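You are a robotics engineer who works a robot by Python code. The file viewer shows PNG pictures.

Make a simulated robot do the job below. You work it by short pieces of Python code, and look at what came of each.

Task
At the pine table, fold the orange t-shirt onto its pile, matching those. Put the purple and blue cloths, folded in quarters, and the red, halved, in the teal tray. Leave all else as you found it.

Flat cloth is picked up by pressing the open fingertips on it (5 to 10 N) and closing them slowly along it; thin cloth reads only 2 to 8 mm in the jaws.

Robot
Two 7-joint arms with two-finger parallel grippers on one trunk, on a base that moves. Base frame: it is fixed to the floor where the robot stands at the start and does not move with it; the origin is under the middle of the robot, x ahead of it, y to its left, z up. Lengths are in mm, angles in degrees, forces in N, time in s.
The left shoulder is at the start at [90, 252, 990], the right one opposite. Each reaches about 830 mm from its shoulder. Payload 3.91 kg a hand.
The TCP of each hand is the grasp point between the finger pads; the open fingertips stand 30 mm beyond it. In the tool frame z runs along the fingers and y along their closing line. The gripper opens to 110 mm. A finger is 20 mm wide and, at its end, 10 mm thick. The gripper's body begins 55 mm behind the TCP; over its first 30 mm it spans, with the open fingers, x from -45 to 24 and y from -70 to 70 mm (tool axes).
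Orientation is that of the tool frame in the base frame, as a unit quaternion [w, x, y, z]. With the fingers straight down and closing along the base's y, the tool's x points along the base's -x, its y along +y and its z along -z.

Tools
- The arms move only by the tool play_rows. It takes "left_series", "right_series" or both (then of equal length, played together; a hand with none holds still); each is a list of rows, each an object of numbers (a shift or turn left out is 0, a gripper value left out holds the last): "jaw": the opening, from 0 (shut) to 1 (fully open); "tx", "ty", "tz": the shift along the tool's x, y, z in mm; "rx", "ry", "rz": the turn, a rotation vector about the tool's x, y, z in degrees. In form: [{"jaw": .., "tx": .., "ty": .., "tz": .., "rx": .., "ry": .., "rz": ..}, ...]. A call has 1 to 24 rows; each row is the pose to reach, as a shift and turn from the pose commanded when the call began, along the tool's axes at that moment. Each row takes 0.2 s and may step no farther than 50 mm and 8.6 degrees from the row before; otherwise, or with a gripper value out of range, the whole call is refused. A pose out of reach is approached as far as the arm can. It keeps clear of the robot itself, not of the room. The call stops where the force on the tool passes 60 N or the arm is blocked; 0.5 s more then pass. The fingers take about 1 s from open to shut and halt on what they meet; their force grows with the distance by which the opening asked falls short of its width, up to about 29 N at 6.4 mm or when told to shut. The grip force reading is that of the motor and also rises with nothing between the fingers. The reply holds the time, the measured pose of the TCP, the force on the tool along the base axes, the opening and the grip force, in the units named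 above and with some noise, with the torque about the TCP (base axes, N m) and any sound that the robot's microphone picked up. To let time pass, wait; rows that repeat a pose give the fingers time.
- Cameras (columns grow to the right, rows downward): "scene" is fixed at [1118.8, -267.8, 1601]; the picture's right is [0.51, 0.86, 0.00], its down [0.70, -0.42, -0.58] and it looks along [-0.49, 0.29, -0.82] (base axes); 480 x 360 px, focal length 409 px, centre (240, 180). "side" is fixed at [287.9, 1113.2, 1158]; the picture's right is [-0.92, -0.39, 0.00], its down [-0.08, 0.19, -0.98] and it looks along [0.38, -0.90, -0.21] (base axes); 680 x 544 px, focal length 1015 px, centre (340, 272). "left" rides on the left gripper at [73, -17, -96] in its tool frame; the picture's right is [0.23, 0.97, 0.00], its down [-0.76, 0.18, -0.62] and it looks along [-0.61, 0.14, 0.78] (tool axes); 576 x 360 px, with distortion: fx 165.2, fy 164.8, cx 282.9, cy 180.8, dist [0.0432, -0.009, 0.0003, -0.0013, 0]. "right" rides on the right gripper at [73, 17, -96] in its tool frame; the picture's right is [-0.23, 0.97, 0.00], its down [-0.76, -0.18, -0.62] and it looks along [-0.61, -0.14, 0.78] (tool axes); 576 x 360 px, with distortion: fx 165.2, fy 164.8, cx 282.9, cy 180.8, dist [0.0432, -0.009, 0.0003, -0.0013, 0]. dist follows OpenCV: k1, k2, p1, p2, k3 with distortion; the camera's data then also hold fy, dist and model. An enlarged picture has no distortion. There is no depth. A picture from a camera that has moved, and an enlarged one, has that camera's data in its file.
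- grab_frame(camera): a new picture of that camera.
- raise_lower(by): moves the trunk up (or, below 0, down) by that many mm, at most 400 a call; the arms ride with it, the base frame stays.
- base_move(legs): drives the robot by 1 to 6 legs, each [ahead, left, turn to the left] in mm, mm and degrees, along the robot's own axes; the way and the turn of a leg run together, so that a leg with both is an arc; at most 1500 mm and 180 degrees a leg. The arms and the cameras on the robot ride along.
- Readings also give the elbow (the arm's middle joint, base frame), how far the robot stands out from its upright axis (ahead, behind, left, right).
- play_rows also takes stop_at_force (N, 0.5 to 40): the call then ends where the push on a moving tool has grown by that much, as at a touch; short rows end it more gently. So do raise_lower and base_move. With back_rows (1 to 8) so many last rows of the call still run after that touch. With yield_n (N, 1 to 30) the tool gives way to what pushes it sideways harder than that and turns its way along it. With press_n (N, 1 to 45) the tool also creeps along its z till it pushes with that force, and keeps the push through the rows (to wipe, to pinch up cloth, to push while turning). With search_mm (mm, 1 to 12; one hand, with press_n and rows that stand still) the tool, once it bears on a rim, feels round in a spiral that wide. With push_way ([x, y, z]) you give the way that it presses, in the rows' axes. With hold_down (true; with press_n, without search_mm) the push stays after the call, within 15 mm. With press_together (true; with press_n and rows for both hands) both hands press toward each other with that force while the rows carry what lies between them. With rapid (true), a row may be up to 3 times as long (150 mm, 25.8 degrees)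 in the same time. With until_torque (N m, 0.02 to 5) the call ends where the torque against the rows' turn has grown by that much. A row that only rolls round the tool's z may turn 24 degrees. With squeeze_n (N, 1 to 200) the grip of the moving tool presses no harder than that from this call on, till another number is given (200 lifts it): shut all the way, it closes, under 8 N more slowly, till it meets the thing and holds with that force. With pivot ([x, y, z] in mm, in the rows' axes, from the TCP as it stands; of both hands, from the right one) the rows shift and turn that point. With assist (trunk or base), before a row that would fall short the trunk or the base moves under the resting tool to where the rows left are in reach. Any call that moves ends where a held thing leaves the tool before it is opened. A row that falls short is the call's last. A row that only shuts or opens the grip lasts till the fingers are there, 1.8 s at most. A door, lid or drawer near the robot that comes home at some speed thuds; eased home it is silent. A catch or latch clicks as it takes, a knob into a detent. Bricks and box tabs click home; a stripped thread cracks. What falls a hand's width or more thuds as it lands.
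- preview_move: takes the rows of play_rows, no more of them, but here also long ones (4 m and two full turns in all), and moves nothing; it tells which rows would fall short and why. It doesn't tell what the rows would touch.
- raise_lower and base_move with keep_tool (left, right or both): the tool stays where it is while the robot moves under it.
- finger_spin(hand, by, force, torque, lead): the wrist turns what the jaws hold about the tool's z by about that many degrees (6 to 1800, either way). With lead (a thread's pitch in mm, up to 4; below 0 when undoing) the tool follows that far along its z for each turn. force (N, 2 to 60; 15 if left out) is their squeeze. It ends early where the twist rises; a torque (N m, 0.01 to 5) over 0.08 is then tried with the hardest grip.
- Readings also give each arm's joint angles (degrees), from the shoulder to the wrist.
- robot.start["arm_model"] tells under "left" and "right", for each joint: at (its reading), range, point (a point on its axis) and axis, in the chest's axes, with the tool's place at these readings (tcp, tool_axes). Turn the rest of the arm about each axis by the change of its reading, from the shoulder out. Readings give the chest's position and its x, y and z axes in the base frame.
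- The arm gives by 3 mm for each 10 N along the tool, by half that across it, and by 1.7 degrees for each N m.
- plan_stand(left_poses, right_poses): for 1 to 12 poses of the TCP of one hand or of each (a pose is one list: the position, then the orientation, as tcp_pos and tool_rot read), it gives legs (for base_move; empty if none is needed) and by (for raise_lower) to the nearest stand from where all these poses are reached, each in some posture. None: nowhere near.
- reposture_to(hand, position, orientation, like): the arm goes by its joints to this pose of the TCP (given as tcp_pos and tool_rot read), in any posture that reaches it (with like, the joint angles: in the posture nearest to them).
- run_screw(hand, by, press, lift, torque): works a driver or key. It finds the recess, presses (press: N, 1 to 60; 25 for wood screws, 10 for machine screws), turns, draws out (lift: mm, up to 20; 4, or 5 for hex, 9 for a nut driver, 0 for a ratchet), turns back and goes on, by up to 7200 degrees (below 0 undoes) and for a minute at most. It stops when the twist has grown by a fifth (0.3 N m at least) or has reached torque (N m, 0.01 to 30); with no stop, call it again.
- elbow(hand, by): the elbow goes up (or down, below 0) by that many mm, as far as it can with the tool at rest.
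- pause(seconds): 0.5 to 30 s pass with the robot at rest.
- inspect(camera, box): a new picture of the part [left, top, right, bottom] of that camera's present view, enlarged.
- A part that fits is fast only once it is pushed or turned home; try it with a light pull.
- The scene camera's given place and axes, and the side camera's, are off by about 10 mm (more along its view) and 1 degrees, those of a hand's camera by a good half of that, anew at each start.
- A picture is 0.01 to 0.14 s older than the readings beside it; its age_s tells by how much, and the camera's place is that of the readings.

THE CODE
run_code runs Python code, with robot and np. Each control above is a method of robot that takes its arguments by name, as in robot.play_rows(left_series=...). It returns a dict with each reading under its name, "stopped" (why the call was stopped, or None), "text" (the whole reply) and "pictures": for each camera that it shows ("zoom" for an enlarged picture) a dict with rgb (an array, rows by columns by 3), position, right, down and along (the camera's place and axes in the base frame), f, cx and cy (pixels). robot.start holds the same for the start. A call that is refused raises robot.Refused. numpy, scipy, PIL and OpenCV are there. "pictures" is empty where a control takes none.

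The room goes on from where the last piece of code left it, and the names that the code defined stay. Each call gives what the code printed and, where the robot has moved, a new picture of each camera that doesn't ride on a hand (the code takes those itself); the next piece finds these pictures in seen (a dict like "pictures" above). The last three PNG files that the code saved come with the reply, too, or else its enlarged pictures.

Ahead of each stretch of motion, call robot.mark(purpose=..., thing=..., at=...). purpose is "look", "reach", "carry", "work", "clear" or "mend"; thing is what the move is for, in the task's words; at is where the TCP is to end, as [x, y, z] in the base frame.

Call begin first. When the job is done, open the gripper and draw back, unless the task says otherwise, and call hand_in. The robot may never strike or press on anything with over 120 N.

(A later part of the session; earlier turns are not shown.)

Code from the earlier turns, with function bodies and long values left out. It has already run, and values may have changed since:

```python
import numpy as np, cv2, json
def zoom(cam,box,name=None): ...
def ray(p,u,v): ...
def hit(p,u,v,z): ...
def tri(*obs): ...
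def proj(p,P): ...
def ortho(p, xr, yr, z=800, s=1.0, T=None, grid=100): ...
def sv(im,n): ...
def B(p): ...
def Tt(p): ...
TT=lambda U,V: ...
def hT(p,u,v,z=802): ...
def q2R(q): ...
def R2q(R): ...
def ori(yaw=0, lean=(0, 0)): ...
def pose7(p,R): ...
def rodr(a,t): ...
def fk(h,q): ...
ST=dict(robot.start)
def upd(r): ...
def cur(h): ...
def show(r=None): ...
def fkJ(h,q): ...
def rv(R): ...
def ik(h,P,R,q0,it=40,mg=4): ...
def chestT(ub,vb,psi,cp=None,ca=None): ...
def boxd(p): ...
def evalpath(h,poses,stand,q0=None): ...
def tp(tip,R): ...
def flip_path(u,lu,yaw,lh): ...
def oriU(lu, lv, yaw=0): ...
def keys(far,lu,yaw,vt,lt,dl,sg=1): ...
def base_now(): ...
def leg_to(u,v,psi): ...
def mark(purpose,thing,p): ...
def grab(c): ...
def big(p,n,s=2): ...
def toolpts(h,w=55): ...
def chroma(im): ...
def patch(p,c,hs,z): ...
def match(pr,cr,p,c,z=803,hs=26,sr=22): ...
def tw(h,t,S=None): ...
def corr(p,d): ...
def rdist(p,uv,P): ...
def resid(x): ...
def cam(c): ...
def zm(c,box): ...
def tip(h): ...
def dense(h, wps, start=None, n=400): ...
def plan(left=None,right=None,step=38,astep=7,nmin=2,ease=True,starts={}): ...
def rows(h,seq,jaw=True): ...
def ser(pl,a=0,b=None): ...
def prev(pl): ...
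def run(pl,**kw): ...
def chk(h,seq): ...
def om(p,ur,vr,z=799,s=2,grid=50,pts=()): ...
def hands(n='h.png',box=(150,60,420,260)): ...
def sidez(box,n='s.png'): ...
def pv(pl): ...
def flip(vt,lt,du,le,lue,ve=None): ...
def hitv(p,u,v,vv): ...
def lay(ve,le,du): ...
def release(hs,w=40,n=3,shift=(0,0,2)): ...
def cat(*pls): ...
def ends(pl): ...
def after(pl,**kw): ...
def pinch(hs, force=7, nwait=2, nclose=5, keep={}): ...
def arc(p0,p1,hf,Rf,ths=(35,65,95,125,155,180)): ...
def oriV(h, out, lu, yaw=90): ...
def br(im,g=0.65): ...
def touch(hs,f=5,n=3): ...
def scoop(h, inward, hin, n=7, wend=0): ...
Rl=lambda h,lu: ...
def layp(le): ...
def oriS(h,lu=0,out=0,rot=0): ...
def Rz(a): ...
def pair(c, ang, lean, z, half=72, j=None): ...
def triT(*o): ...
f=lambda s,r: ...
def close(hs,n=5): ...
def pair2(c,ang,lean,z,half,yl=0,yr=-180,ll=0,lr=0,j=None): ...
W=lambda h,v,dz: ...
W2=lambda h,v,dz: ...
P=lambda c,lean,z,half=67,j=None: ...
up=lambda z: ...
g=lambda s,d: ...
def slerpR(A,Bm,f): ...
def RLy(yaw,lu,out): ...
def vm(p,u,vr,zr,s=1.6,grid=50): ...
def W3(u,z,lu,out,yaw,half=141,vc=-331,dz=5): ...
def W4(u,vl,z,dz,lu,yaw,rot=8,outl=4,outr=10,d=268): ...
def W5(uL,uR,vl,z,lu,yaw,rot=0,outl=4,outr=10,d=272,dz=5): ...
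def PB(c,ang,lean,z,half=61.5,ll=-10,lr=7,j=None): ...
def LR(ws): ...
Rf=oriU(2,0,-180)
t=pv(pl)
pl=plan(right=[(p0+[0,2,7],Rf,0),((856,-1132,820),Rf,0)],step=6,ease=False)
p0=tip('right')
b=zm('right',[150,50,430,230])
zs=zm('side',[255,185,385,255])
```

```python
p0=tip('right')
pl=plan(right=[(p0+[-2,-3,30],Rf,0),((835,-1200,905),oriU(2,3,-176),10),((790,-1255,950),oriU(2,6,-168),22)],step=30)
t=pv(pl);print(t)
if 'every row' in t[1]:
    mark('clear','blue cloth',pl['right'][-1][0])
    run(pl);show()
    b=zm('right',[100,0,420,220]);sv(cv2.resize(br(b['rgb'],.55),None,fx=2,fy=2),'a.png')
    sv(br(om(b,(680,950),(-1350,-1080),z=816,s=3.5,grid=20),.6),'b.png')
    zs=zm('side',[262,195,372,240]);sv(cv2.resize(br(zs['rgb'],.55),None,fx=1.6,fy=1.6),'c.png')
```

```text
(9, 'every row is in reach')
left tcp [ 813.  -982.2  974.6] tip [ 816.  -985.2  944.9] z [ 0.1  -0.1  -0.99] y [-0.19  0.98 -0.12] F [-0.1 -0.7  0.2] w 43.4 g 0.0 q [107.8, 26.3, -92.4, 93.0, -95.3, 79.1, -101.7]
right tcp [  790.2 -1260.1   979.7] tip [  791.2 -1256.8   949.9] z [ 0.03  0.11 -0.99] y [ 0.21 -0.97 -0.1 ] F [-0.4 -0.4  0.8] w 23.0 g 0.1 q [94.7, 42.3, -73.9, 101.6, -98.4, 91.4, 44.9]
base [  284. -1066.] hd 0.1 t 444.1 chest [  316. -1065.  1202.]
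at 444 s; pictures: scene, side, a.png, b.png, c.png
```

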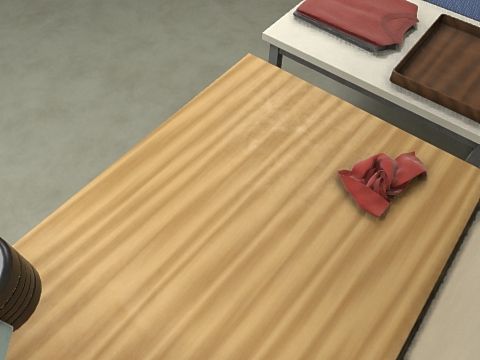

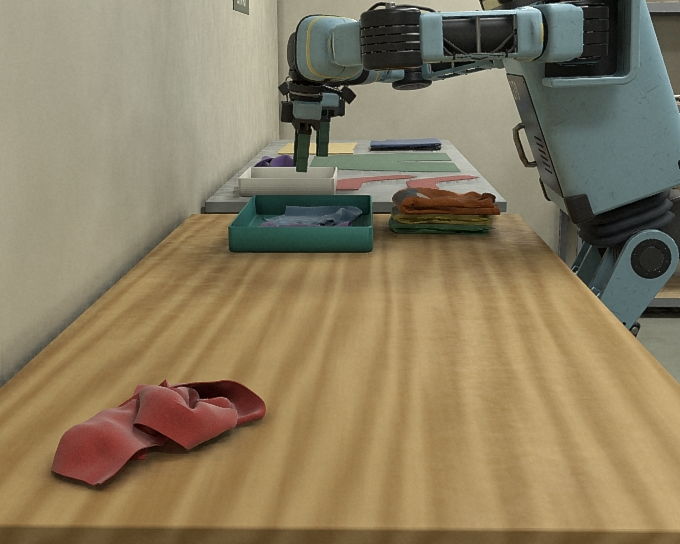

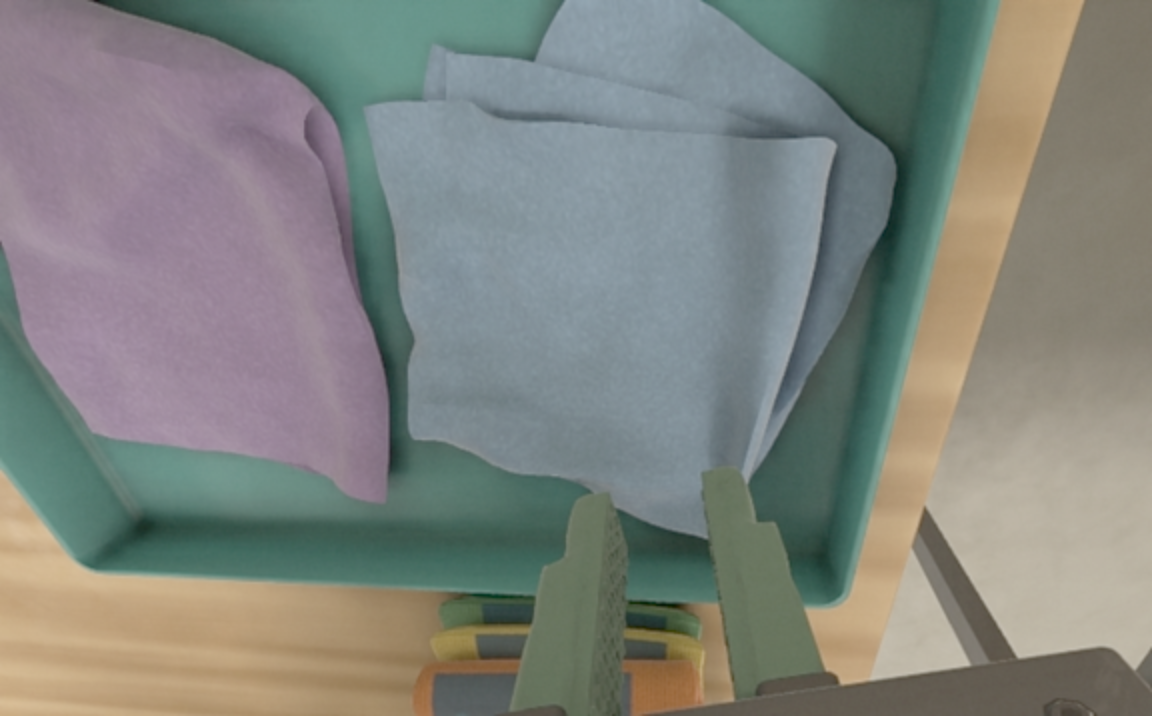

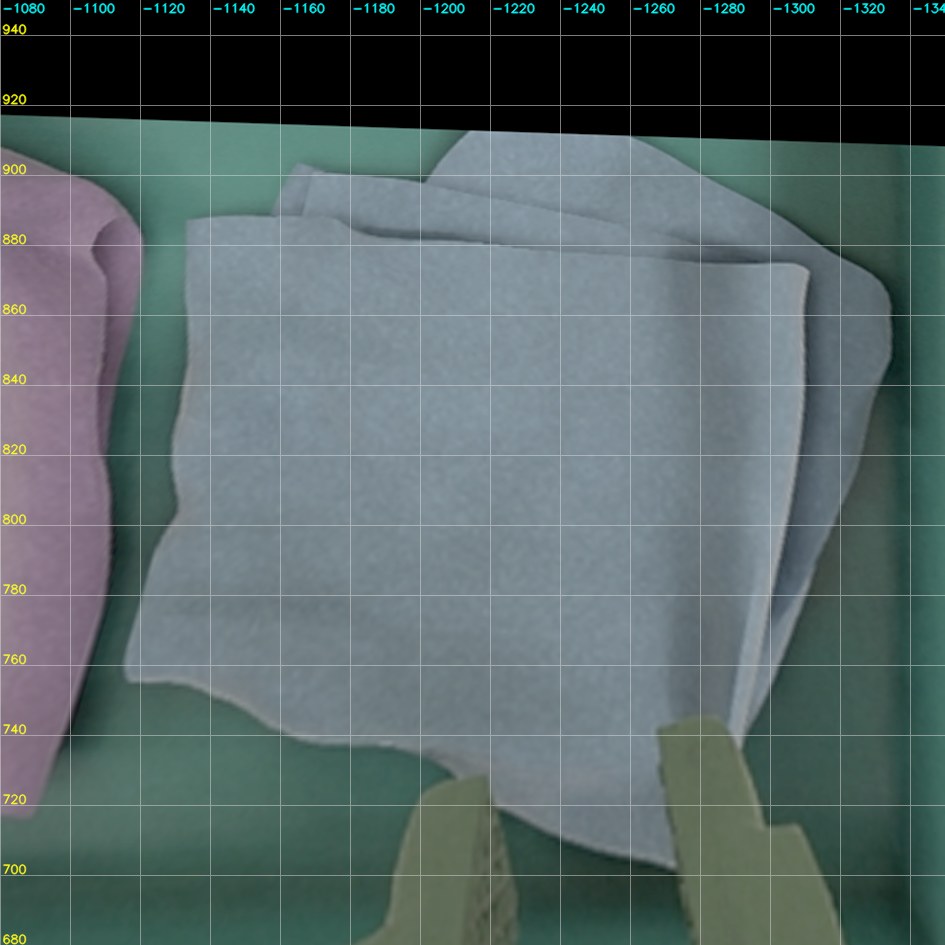

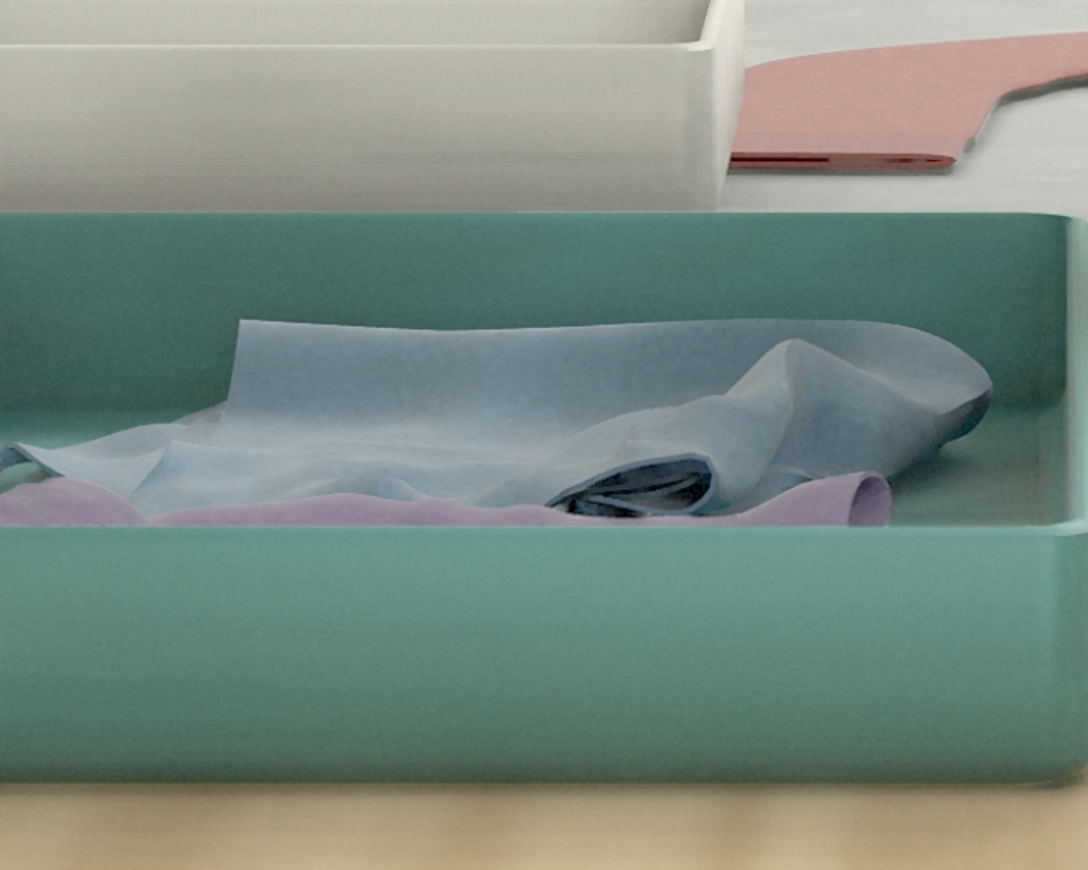

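```python
Rsc=oriU(-4.5,0,-90)
pl=plan(right=[((830,-1205,930),oriU(0,4,-140),36),((868,-1158,885),oriU(-3,1,-105),46),((880,-1144,845),Rsc,46),((880,-1143,818),Rsc,46)],
        left=[((795,-950,960),RLy(28,6,12),44),((770,-905,980),RLy(48,6,20),44),((745,-865,1000),RLy(66,5,28),44),((725,-835,1012),RLy(80,4,34),44)],step=26,astep=8.3)
t=pv(pl);print(t)
if 'every row' in t[1]:
    mark('mend','blue cloth',pl['right'][-1][0])
    run(pl)
    r=upd(robot.play_rows(right_series=[{'tz':3},{'tz':5},{'tz':7},{'tz':9},{'tz':11}],stop_at_force=5.0));show(r)
    b=zm('right',[190,70,400,220]);sv(cv2.resize(br(b['rgb'],.55),None,fx=2,fy=2),'a.png')
    sv(br(om(b,(830,950),(-1220,-1080),z=812,s=5,grid=20),.6),'b.png')
```

```text
(13, 'every row is in reach')
STOPPED: stopped in row 4 (right hand): the force on the tool changed by as much as was asked; the commanded pose now lies on the row's line, as far along as the tool got
left tcp [ 723.2 -818.2 1036.8] tip [ 724.9 -835.  1012. ] z [ 0.06 -0.56 -0.83] y [-0.98  0.15 -0.17] F [-0.1 -0.7  0.9] w 43.4 g 0.1 q [99.8, 69.5, -78.1, 115.9, -70.1, 67.0, -59.2]
right tcp [  882.4 -1142.3   844. ] tip [  880.  -1142.4   814.1] z [-0.08 -0.   -1.  ] y [ 1.    0.   -0.08] F [-0.6 -1.   1.1] w 45.8 g 0.1 q [92.4, 5.6, -85.9, 46.6, -101.6, 83.1, -48.8]
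base [  284. -1066.] hd 0.1 t 448.5 chest [  316. -1065.  1202.]
at 448 s; pictures: scene, side, a.png, b.png
```

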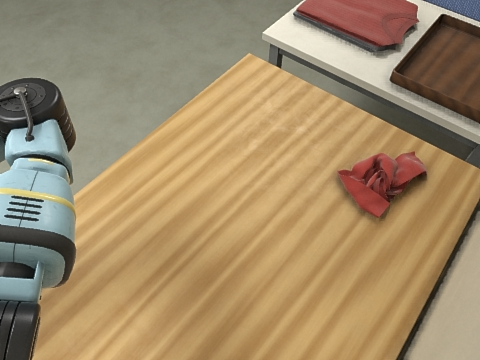

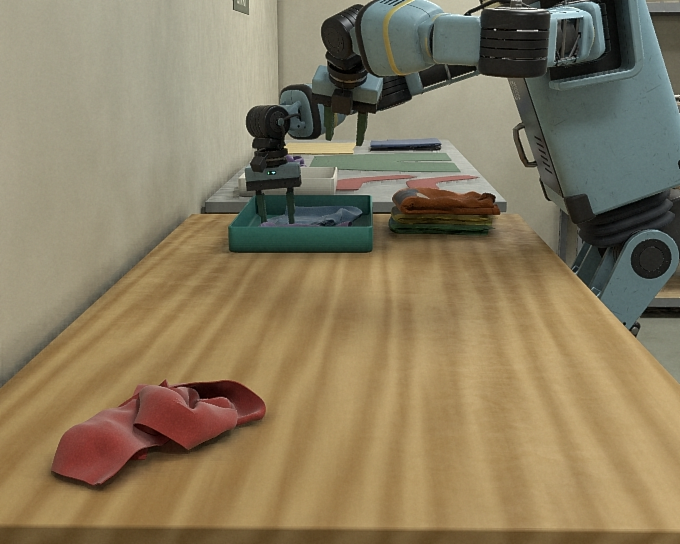

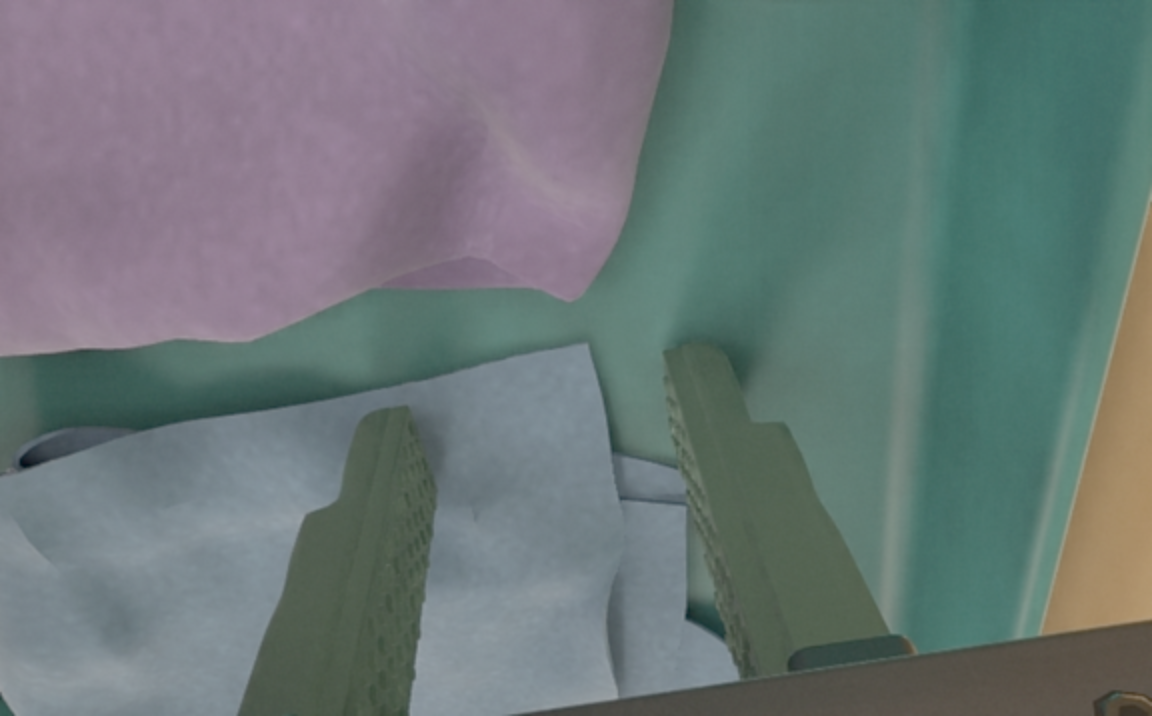

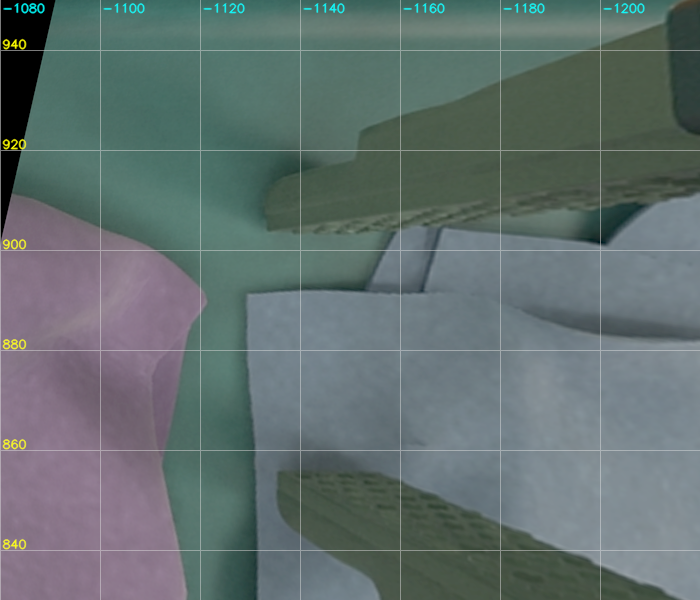

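```python
p0=tip('right')
run(plan(right=[(p0+[0,3,3],Rsc,46),(p0+[1,7,0.5],Rsc,46)],step=4,ease=False))
touch(['right'],5,3)
run({'right':scoop('right',(-1,0,0),1.5,n=5)});show()
b=zm('right',[190,70,400,220]);sv(cv2.resize(br(b['rgb'],.55),None,fx=2,fy=2),'a.png')
```

```text
left tcp [ 722.9 -818.4 1036.7] tip [ 724.7 -835.1 1011.9] z [ 0.06 -0.56 -0.83] y [-0.98  0.15 -0.17] F [-0.1 -0.7  0.7] w 43.4 g 0.1 q [99.7, 69.5, -78.1, 115.9, -70.1, 67.0, -59.3]
right tcp [  882.9 -1135.6   843.9] tip [  880.5 -1135.5   814. ] z [-0.08  0.   -1.  ] y [ 1.    0.   -0.08] F [-2.  -1.7  7.4] w 45.6 g 0.1 q [92.4, 4.3, -85.8, 44.8, -101.4, 82.9, -49.2]
base [  284. -1066.] hd 0.1 t 450.2 chest [  315. -1066.  1203.]
left tcp [ 723.3 -818.3 1036.8] tip [ 725.  -835.1 1012. ] z [ 0.06 -0.56 -0.83] y [-0.98  0.15 -0.17] F [-0.3 -0.7  0.4] w 43.4 g 0.1 q [99.8, 69.5, -78.1, 115.9, -70.1, 67.0, -59.2]
right tcp [  864.2 -1135.3   842.3] tip [  861.8 -1135.3   812.4] z [-0.08 -0.   -1.  ] y [ 1.    0.   -0.08] F [ 0.2 -0.3  3.3] w 1.6 g 29.6 q [91.7, 8.0, -86.4, 53.8, -102.1, 83.4, -44.0]
base [  284. -1066.] hd 0.1 t 451.9 chest [  316. -1066.  1203.]
at 452 s; pictures: scene, side, a.png
```

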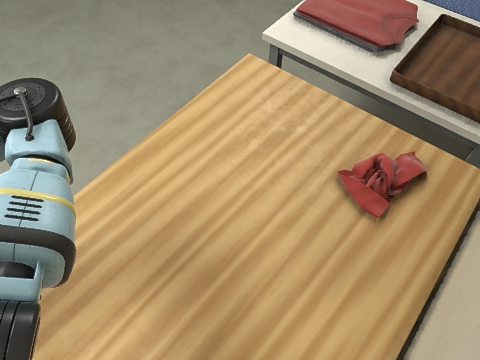

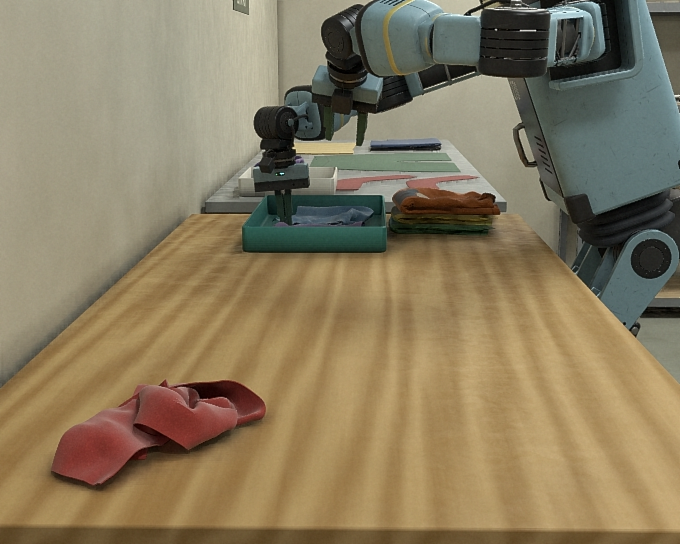

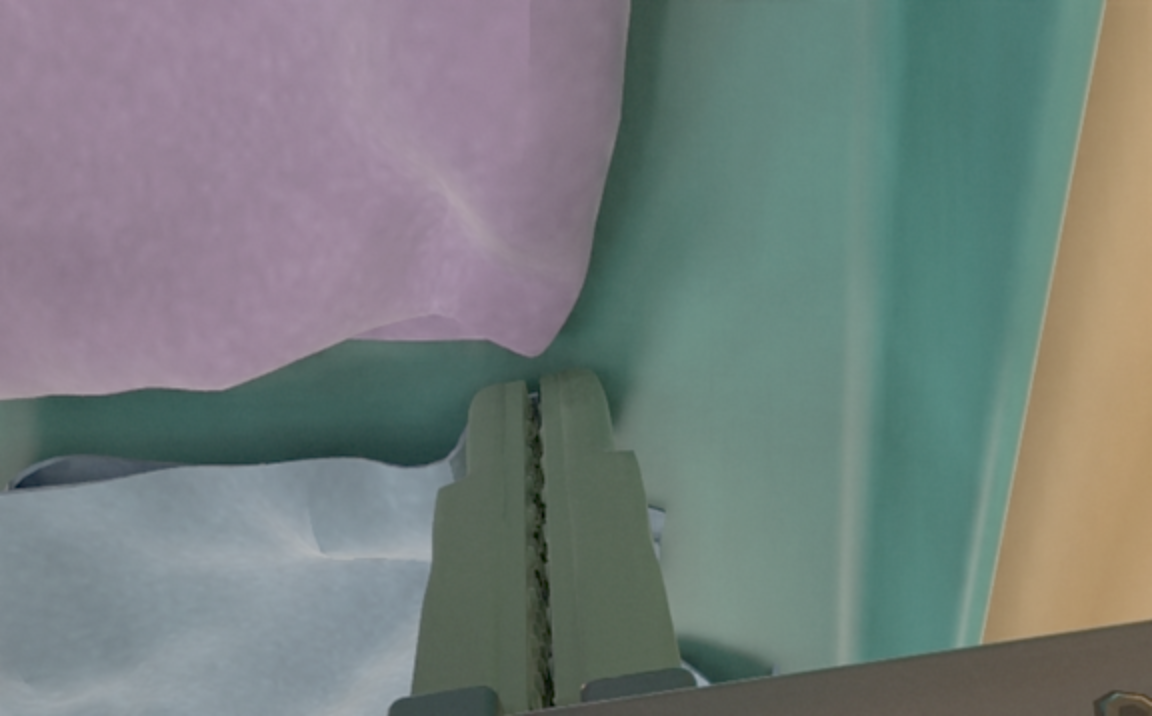

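```python
p0=tip('right')
pl=plan(right=[(p0+[30,0,0],oriU(-3,0,-90),0)],step=6)
t=pv(pl);print(t)
if 'every row' in t[1]:
    mark('mend','teal tray',pl['right'][-1][0])
    run(pl,press_n=6);show()
    b=zm('right',[230,120,340,200]);sv(cv2.resize(br(b['rgb'],.55),None,fx=2,fy=2),'a.png')
    zs=zm('side',[255,185,385,255]);sv(cv2.resize(br(zs['rgb'],.55),None,fx=1.6,fy=1.6),'c.png')
```

```text
(6, 'every row is in reach')
left tcp [ 723.1 -818.3 1036.9] tip [ 724.9 -835.1 1012.1] z [ 0.06 -0.56 -0.83] y [-0.98  0.15 -0.17] F [-0.1 -0.9  0.7] w 43.4 g 0.0 q [99.8, 69.5, -78.1, 115.9, -70.1, 67.0, -59.2]
right tcp [  892.7 -1135.3   842.9] tip [  891.  -1135.3   812.9] z [-0.06 -0.   -1.  ] y [ 1.    0.   -0.06] F [-0.6 -0.6  5.1] w 1.6 g 28.6 q [92.7, 2.8, -86.0, 41.5, -101.8, 81.6, -51.0]
base [  284. -1066.] hd 0.1 t 453.6 chest [  316. -1066.  1203.]
at 454 s; pictures: scene, side, a.png, c.png
```

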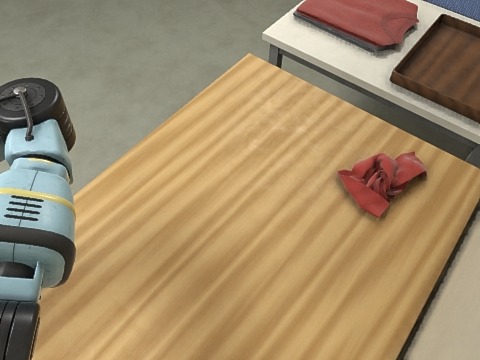

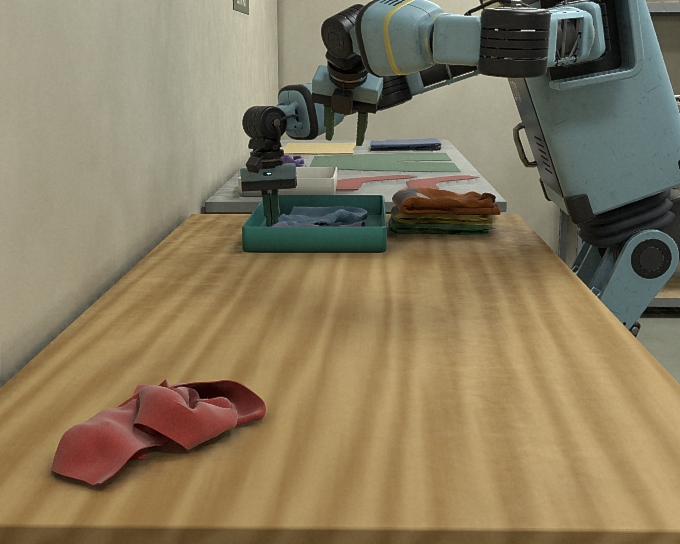

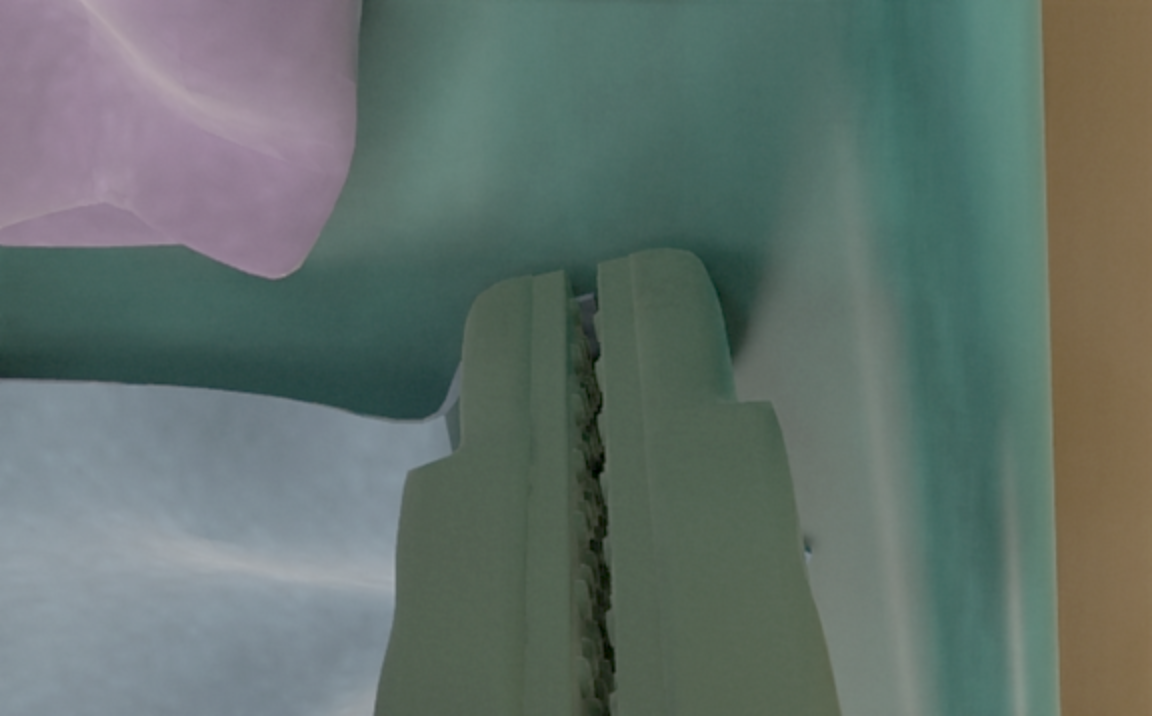

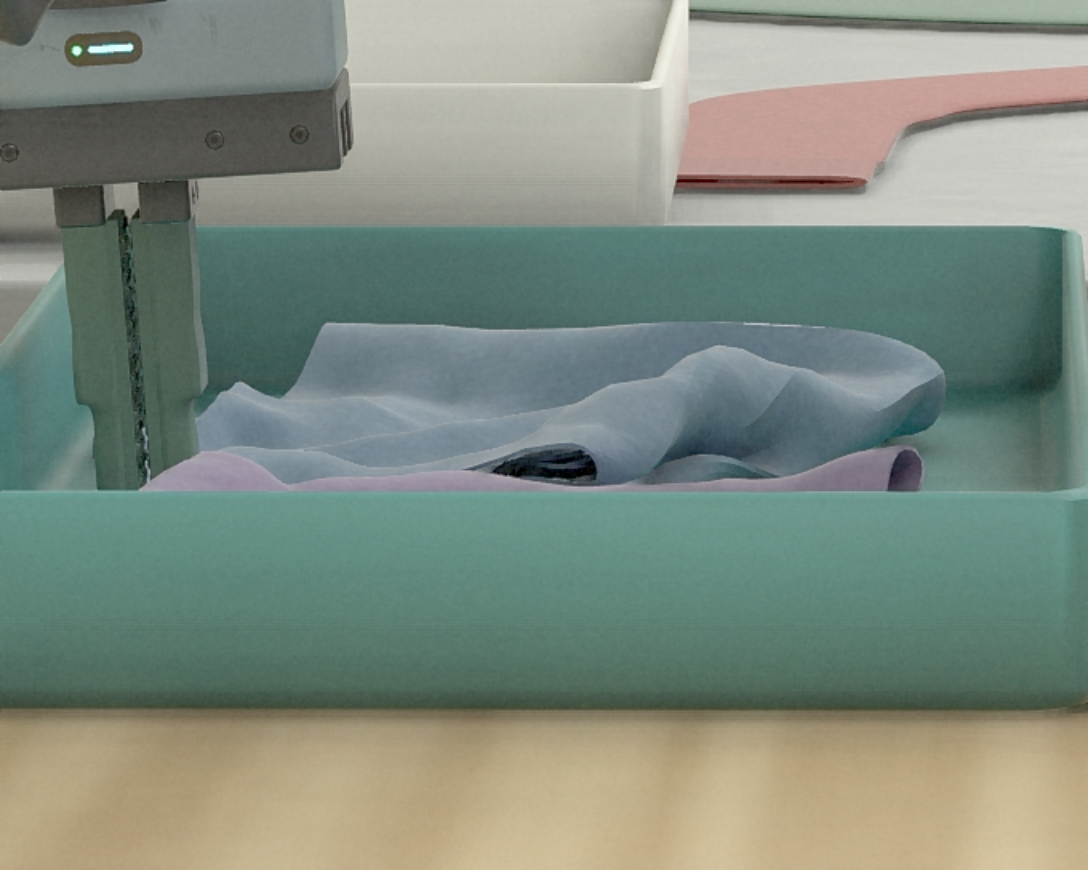

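```python
def trayx():
    p=grab('side');im=p['rgb'].astype(int);row=im[238:244].mean(0)
    m=(row[:,1]-row[:,0]>25);xs=np.where(m[200:420])[0]+200
    row2=im[198:201].mean(0);m2=(row2[:,1]-row2[:,0]>25);x2=np.where(m2[200:420])[0]+200
    return xs.min(),xs.max(),x2.min(),x2.max()
print('now',trayx())
pl=plan(right=[((897,-1133,826),oriU(2,0,-90),0),((913,-1131,829),oriU(5,0,-90),0),((928,-1130,829),oriU(8,0,-90),0)],step=6,astep=3)
t=pv(pl);print(t)
if 'every row' in t[1]:
    mark('mend','teal tray',pl['right'][-1][0])
    run(pl);show();print('after',trayx())
```

```text
now (np.int64(245), np.int64(385), np.int64(283), np.int64(383))
(9, 'every row is in reach')
left tcp [ 723.3 -818.3 1036.9] tip [ 725.1 -835.1 1012.1] z [ 0.06 -0.56 -0.83] y [-0.98  0.15 -0.17] F [-0.  -0.9  0.7] w 43.4 g 0.0 q [99.8, 69.5, -78.1, 115.9, -70.1, 67.0, -59.2]
right tcp [  924.6 -1130.4   856.6] tip [  928.9 -1130.2   826.9] z [ 0.14  0.01 -0.99] y [ 0.99 -0.01  0.14] F [-1.6 -0.6  1.1] w 1.6 g 29.0 q [94.1, 4.6, -87.5, 46.4, -108.0, 73.6, -45.9]
base [  284. -1066.] hd 0.1 t 455.8 chest [  316. -1066.  1203.]
after (np.int64(235), np.int64(375), np.int64(266), np.int64(375))
at 456 s; pictures: scene, side
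```

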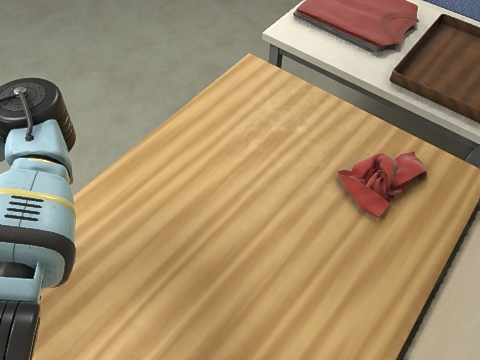

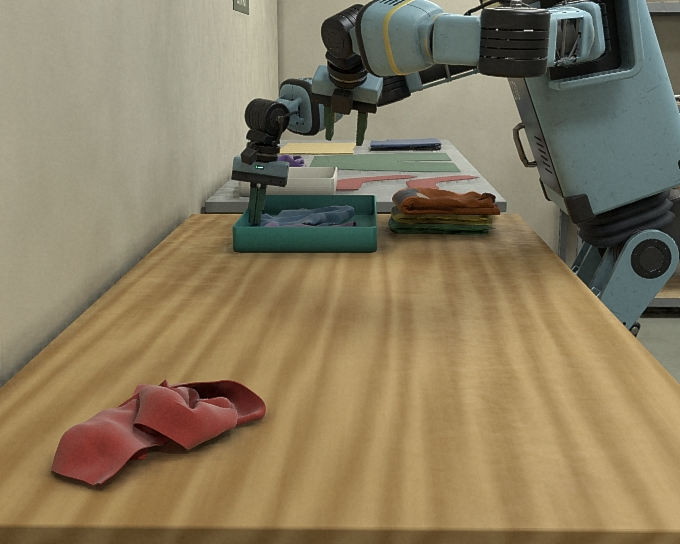

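```python
pl0=plan(right=[((937,-1130,829),oriU(10,0,-90),0)],step=5,ease=False)
pl=after(pl0,right=[((915,-1160,880),oriS('right',10,6),0),((865,-1215,970),oriS('right',10,20),0),((815,-1230,1090),oriS('right',10,38),0),((770,-1220,1220),oriS('right',8,55),0),((735,-1190,1340),oriS('right',5,68),0)],step=36)
t=pv(pl);print(t)
if 'every row' in t[1]:
    mark('mend','teal tray',pl0['right'][-1][0]);run(pl0)
    p1={'right':pl['right'][len(pl0['right']):]}
    mark('mend','blue cloth',pl['right'][-1][0])
    k=6
    run({'right':p1['right'][:k]});show();print(trayx())
    b=cam('right');sv(cv2.resize(br(b['rgb'],.6),None,fx=2,fy=2),'a.png')
    zs=zm('side',[215,110,395,260]);sv(cv2.resize(br(zs['rgb'],.55),None,fx=1.6,fy=1.6),'c.png')
```

```text
(19, 'every row is in reach')
left tcp [ 723.4 -818.1 1036.5] tip [ 725.2 -834.9 1011.7] z [ 0.06 -0.56 -0.83] y [-0.98  0.14 -0.17] F [ 0.  -0.8  0.3] w 43.4 g 0.0 q [99.8, 69.5, -78.1, 115.9, -70.1, 67.0, -59.2]
right tcp [  856.3 -1228.8  1007.8] tip [  861.2 -1217.7   980.4] z [ 0.16  0.37 -0.91] y [0.98 0.   0.18] F [-0.9 -0.3  0.6] w 1.6 g 28.9 q [97.1, 40.0, -73.3, 91.0, -92.7, 75.5, -43.6]
base [  284. -1066.] hd 0.1 t 458.1 chest [  316. -1065.  1202.]
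(np.int64(231), np.int64(371), np.int64(252), np.int64(372))
at 458 s; pictures: scene, side, a.png, c.png
```

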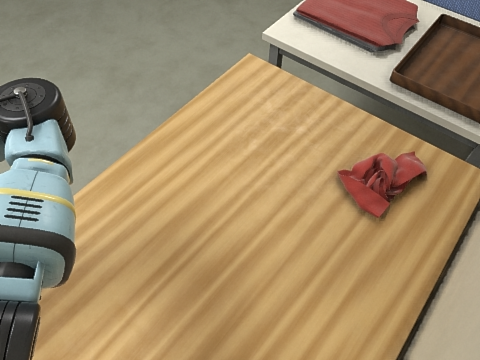

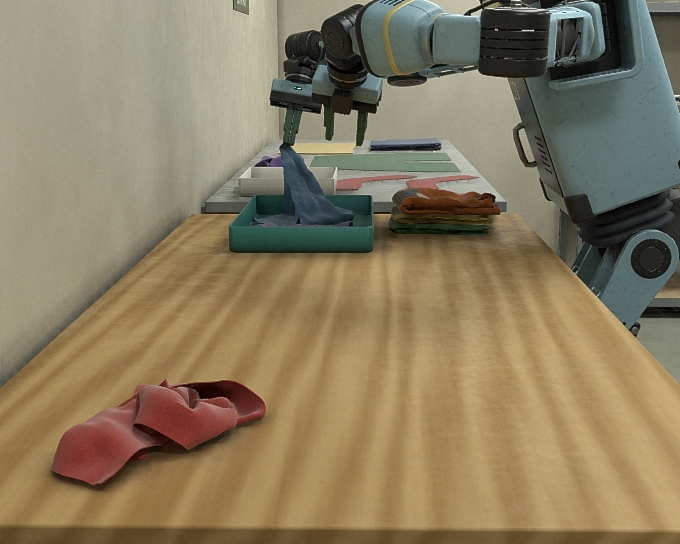

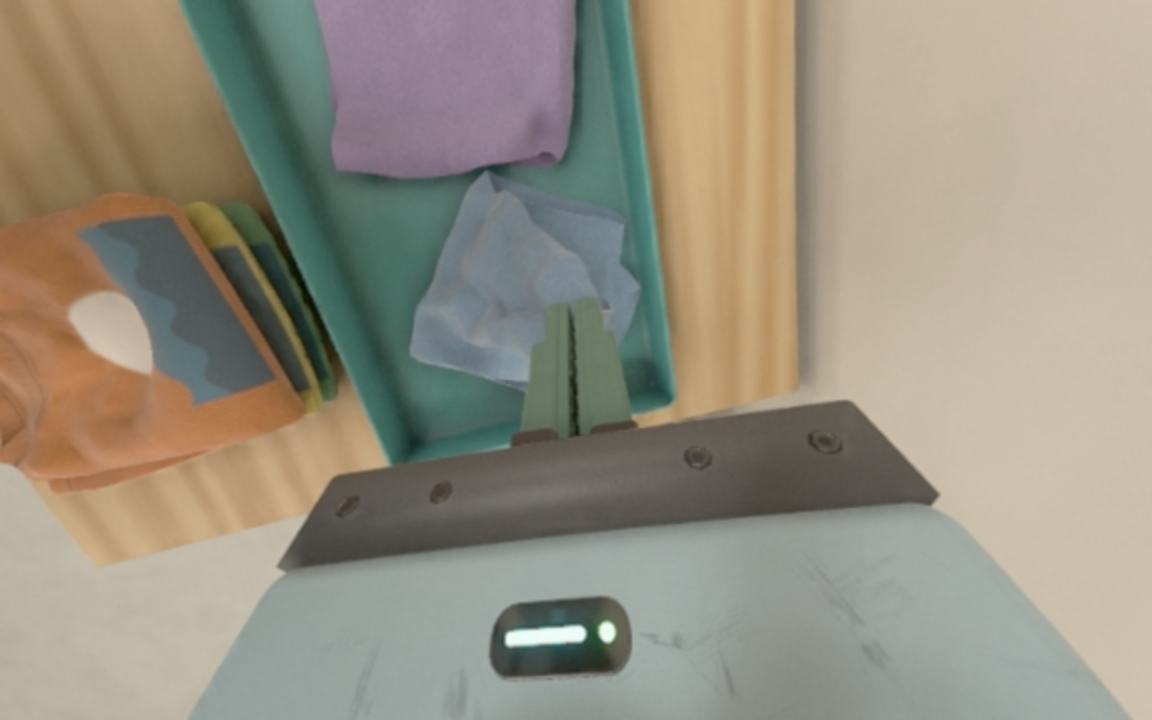

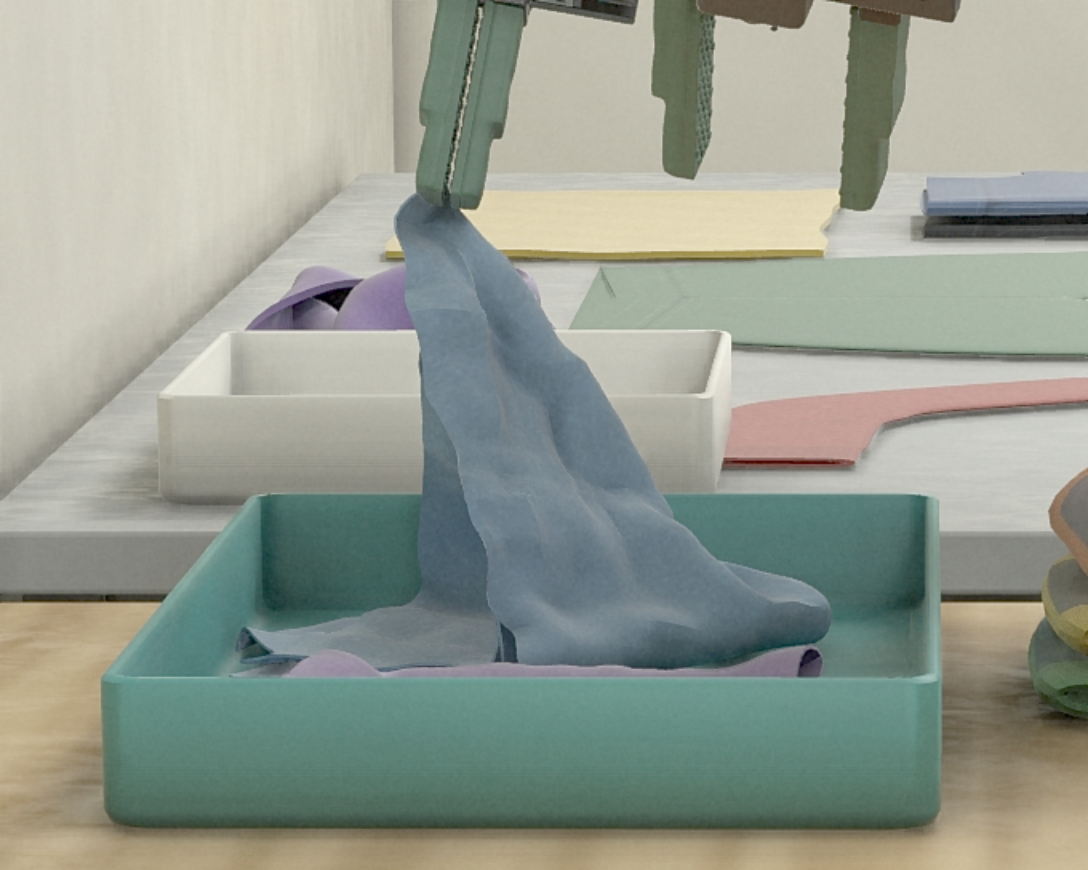

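```python
show(ST) if False else None
import inspect as _i
print(len(p1['right']), p1.keys())
print(tip('right'),tip('left'))
```

```text
17 dict_keys(['right'])
[  861.18192233 -1217.67398523   980.37286127] [ 725.18398753 -834.91110482 1011.69979881]
at 458 s; pictures: none, as the robot has not moved
```

```python
mark('mend','blue cloth',(735,-1190,1340))
pl={'right':p1['right'][6:]}
print(pv(pl))
run(pl);show()
big(cam('side'),'s.png',1.5)
```

```text
(11, 'every row is in reach')
left tcp [ 723.4 -817.9 1035.5] tip [ 725.1 -834.7 1010.7] z [ 0.06 -0.56 -0.83] y [-0.98  0.15 -0.16] F [-0.2 -0.7 -0.2] w 43.4 g 0.0 q [99.8, 69.4, -78.1, 115.8, -70.1, 67.0, -59.2]
right tcp [  735.5 -1216.4  1351.1] tip [  736.4 -1188.7  1339.7] z [ 0.03  0.92 -0.38] y [1.   0.   0.08] F [ 0.9 -0.2  0.4] w 1.6 g 29.2 q [109.3, 48.5, -46.3, 98.7, -48.6, 72.6, -31.5]
base [  284. -1066.] hd 0.1 t 461.1 chest [  316. -1065.  1202.]
at 461 s; pictures: scene, side, s.png
```

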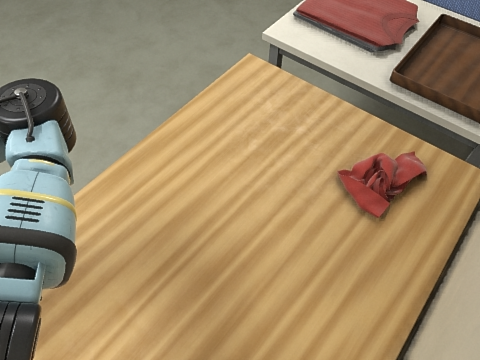

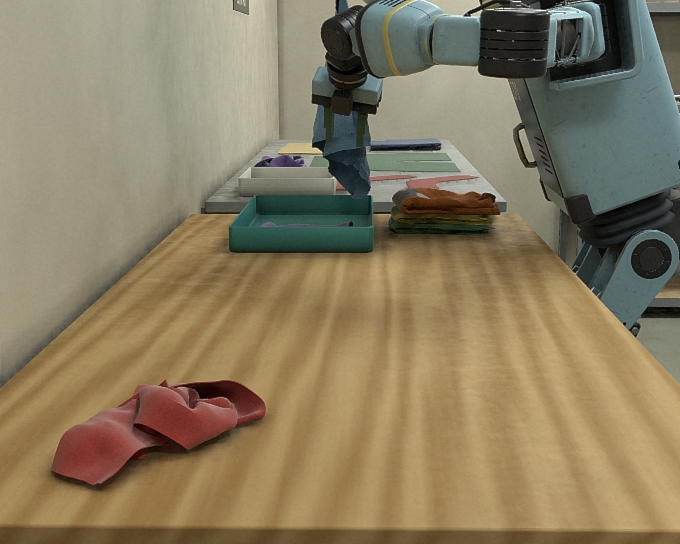

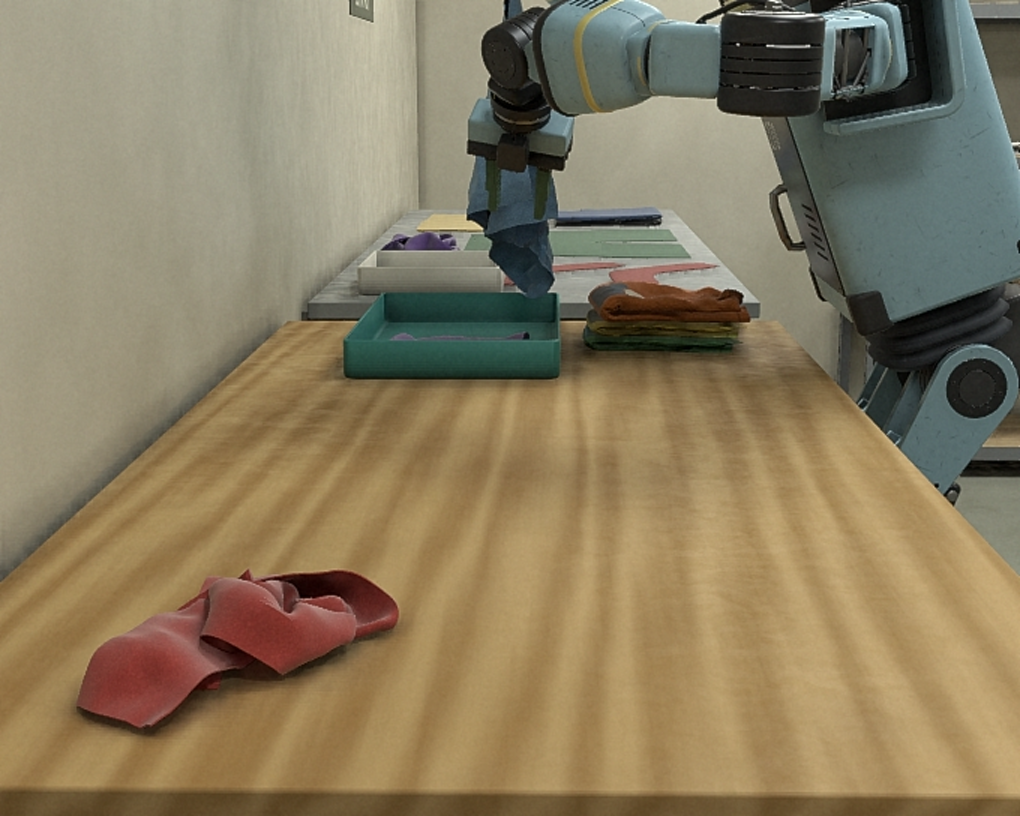

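```python
pL=cam('left');pR=cam('right');pS=zm('side',[280,90,420,240])
big(pL,'l.png',2);big(pR,'r.png',2);sv(br(pS['rgb']),'s.png')
print(pS['rgb'].shape)
```

```text
(544, 680, 3)
at 464 s; pictures: l.png, r.png, s.png
```

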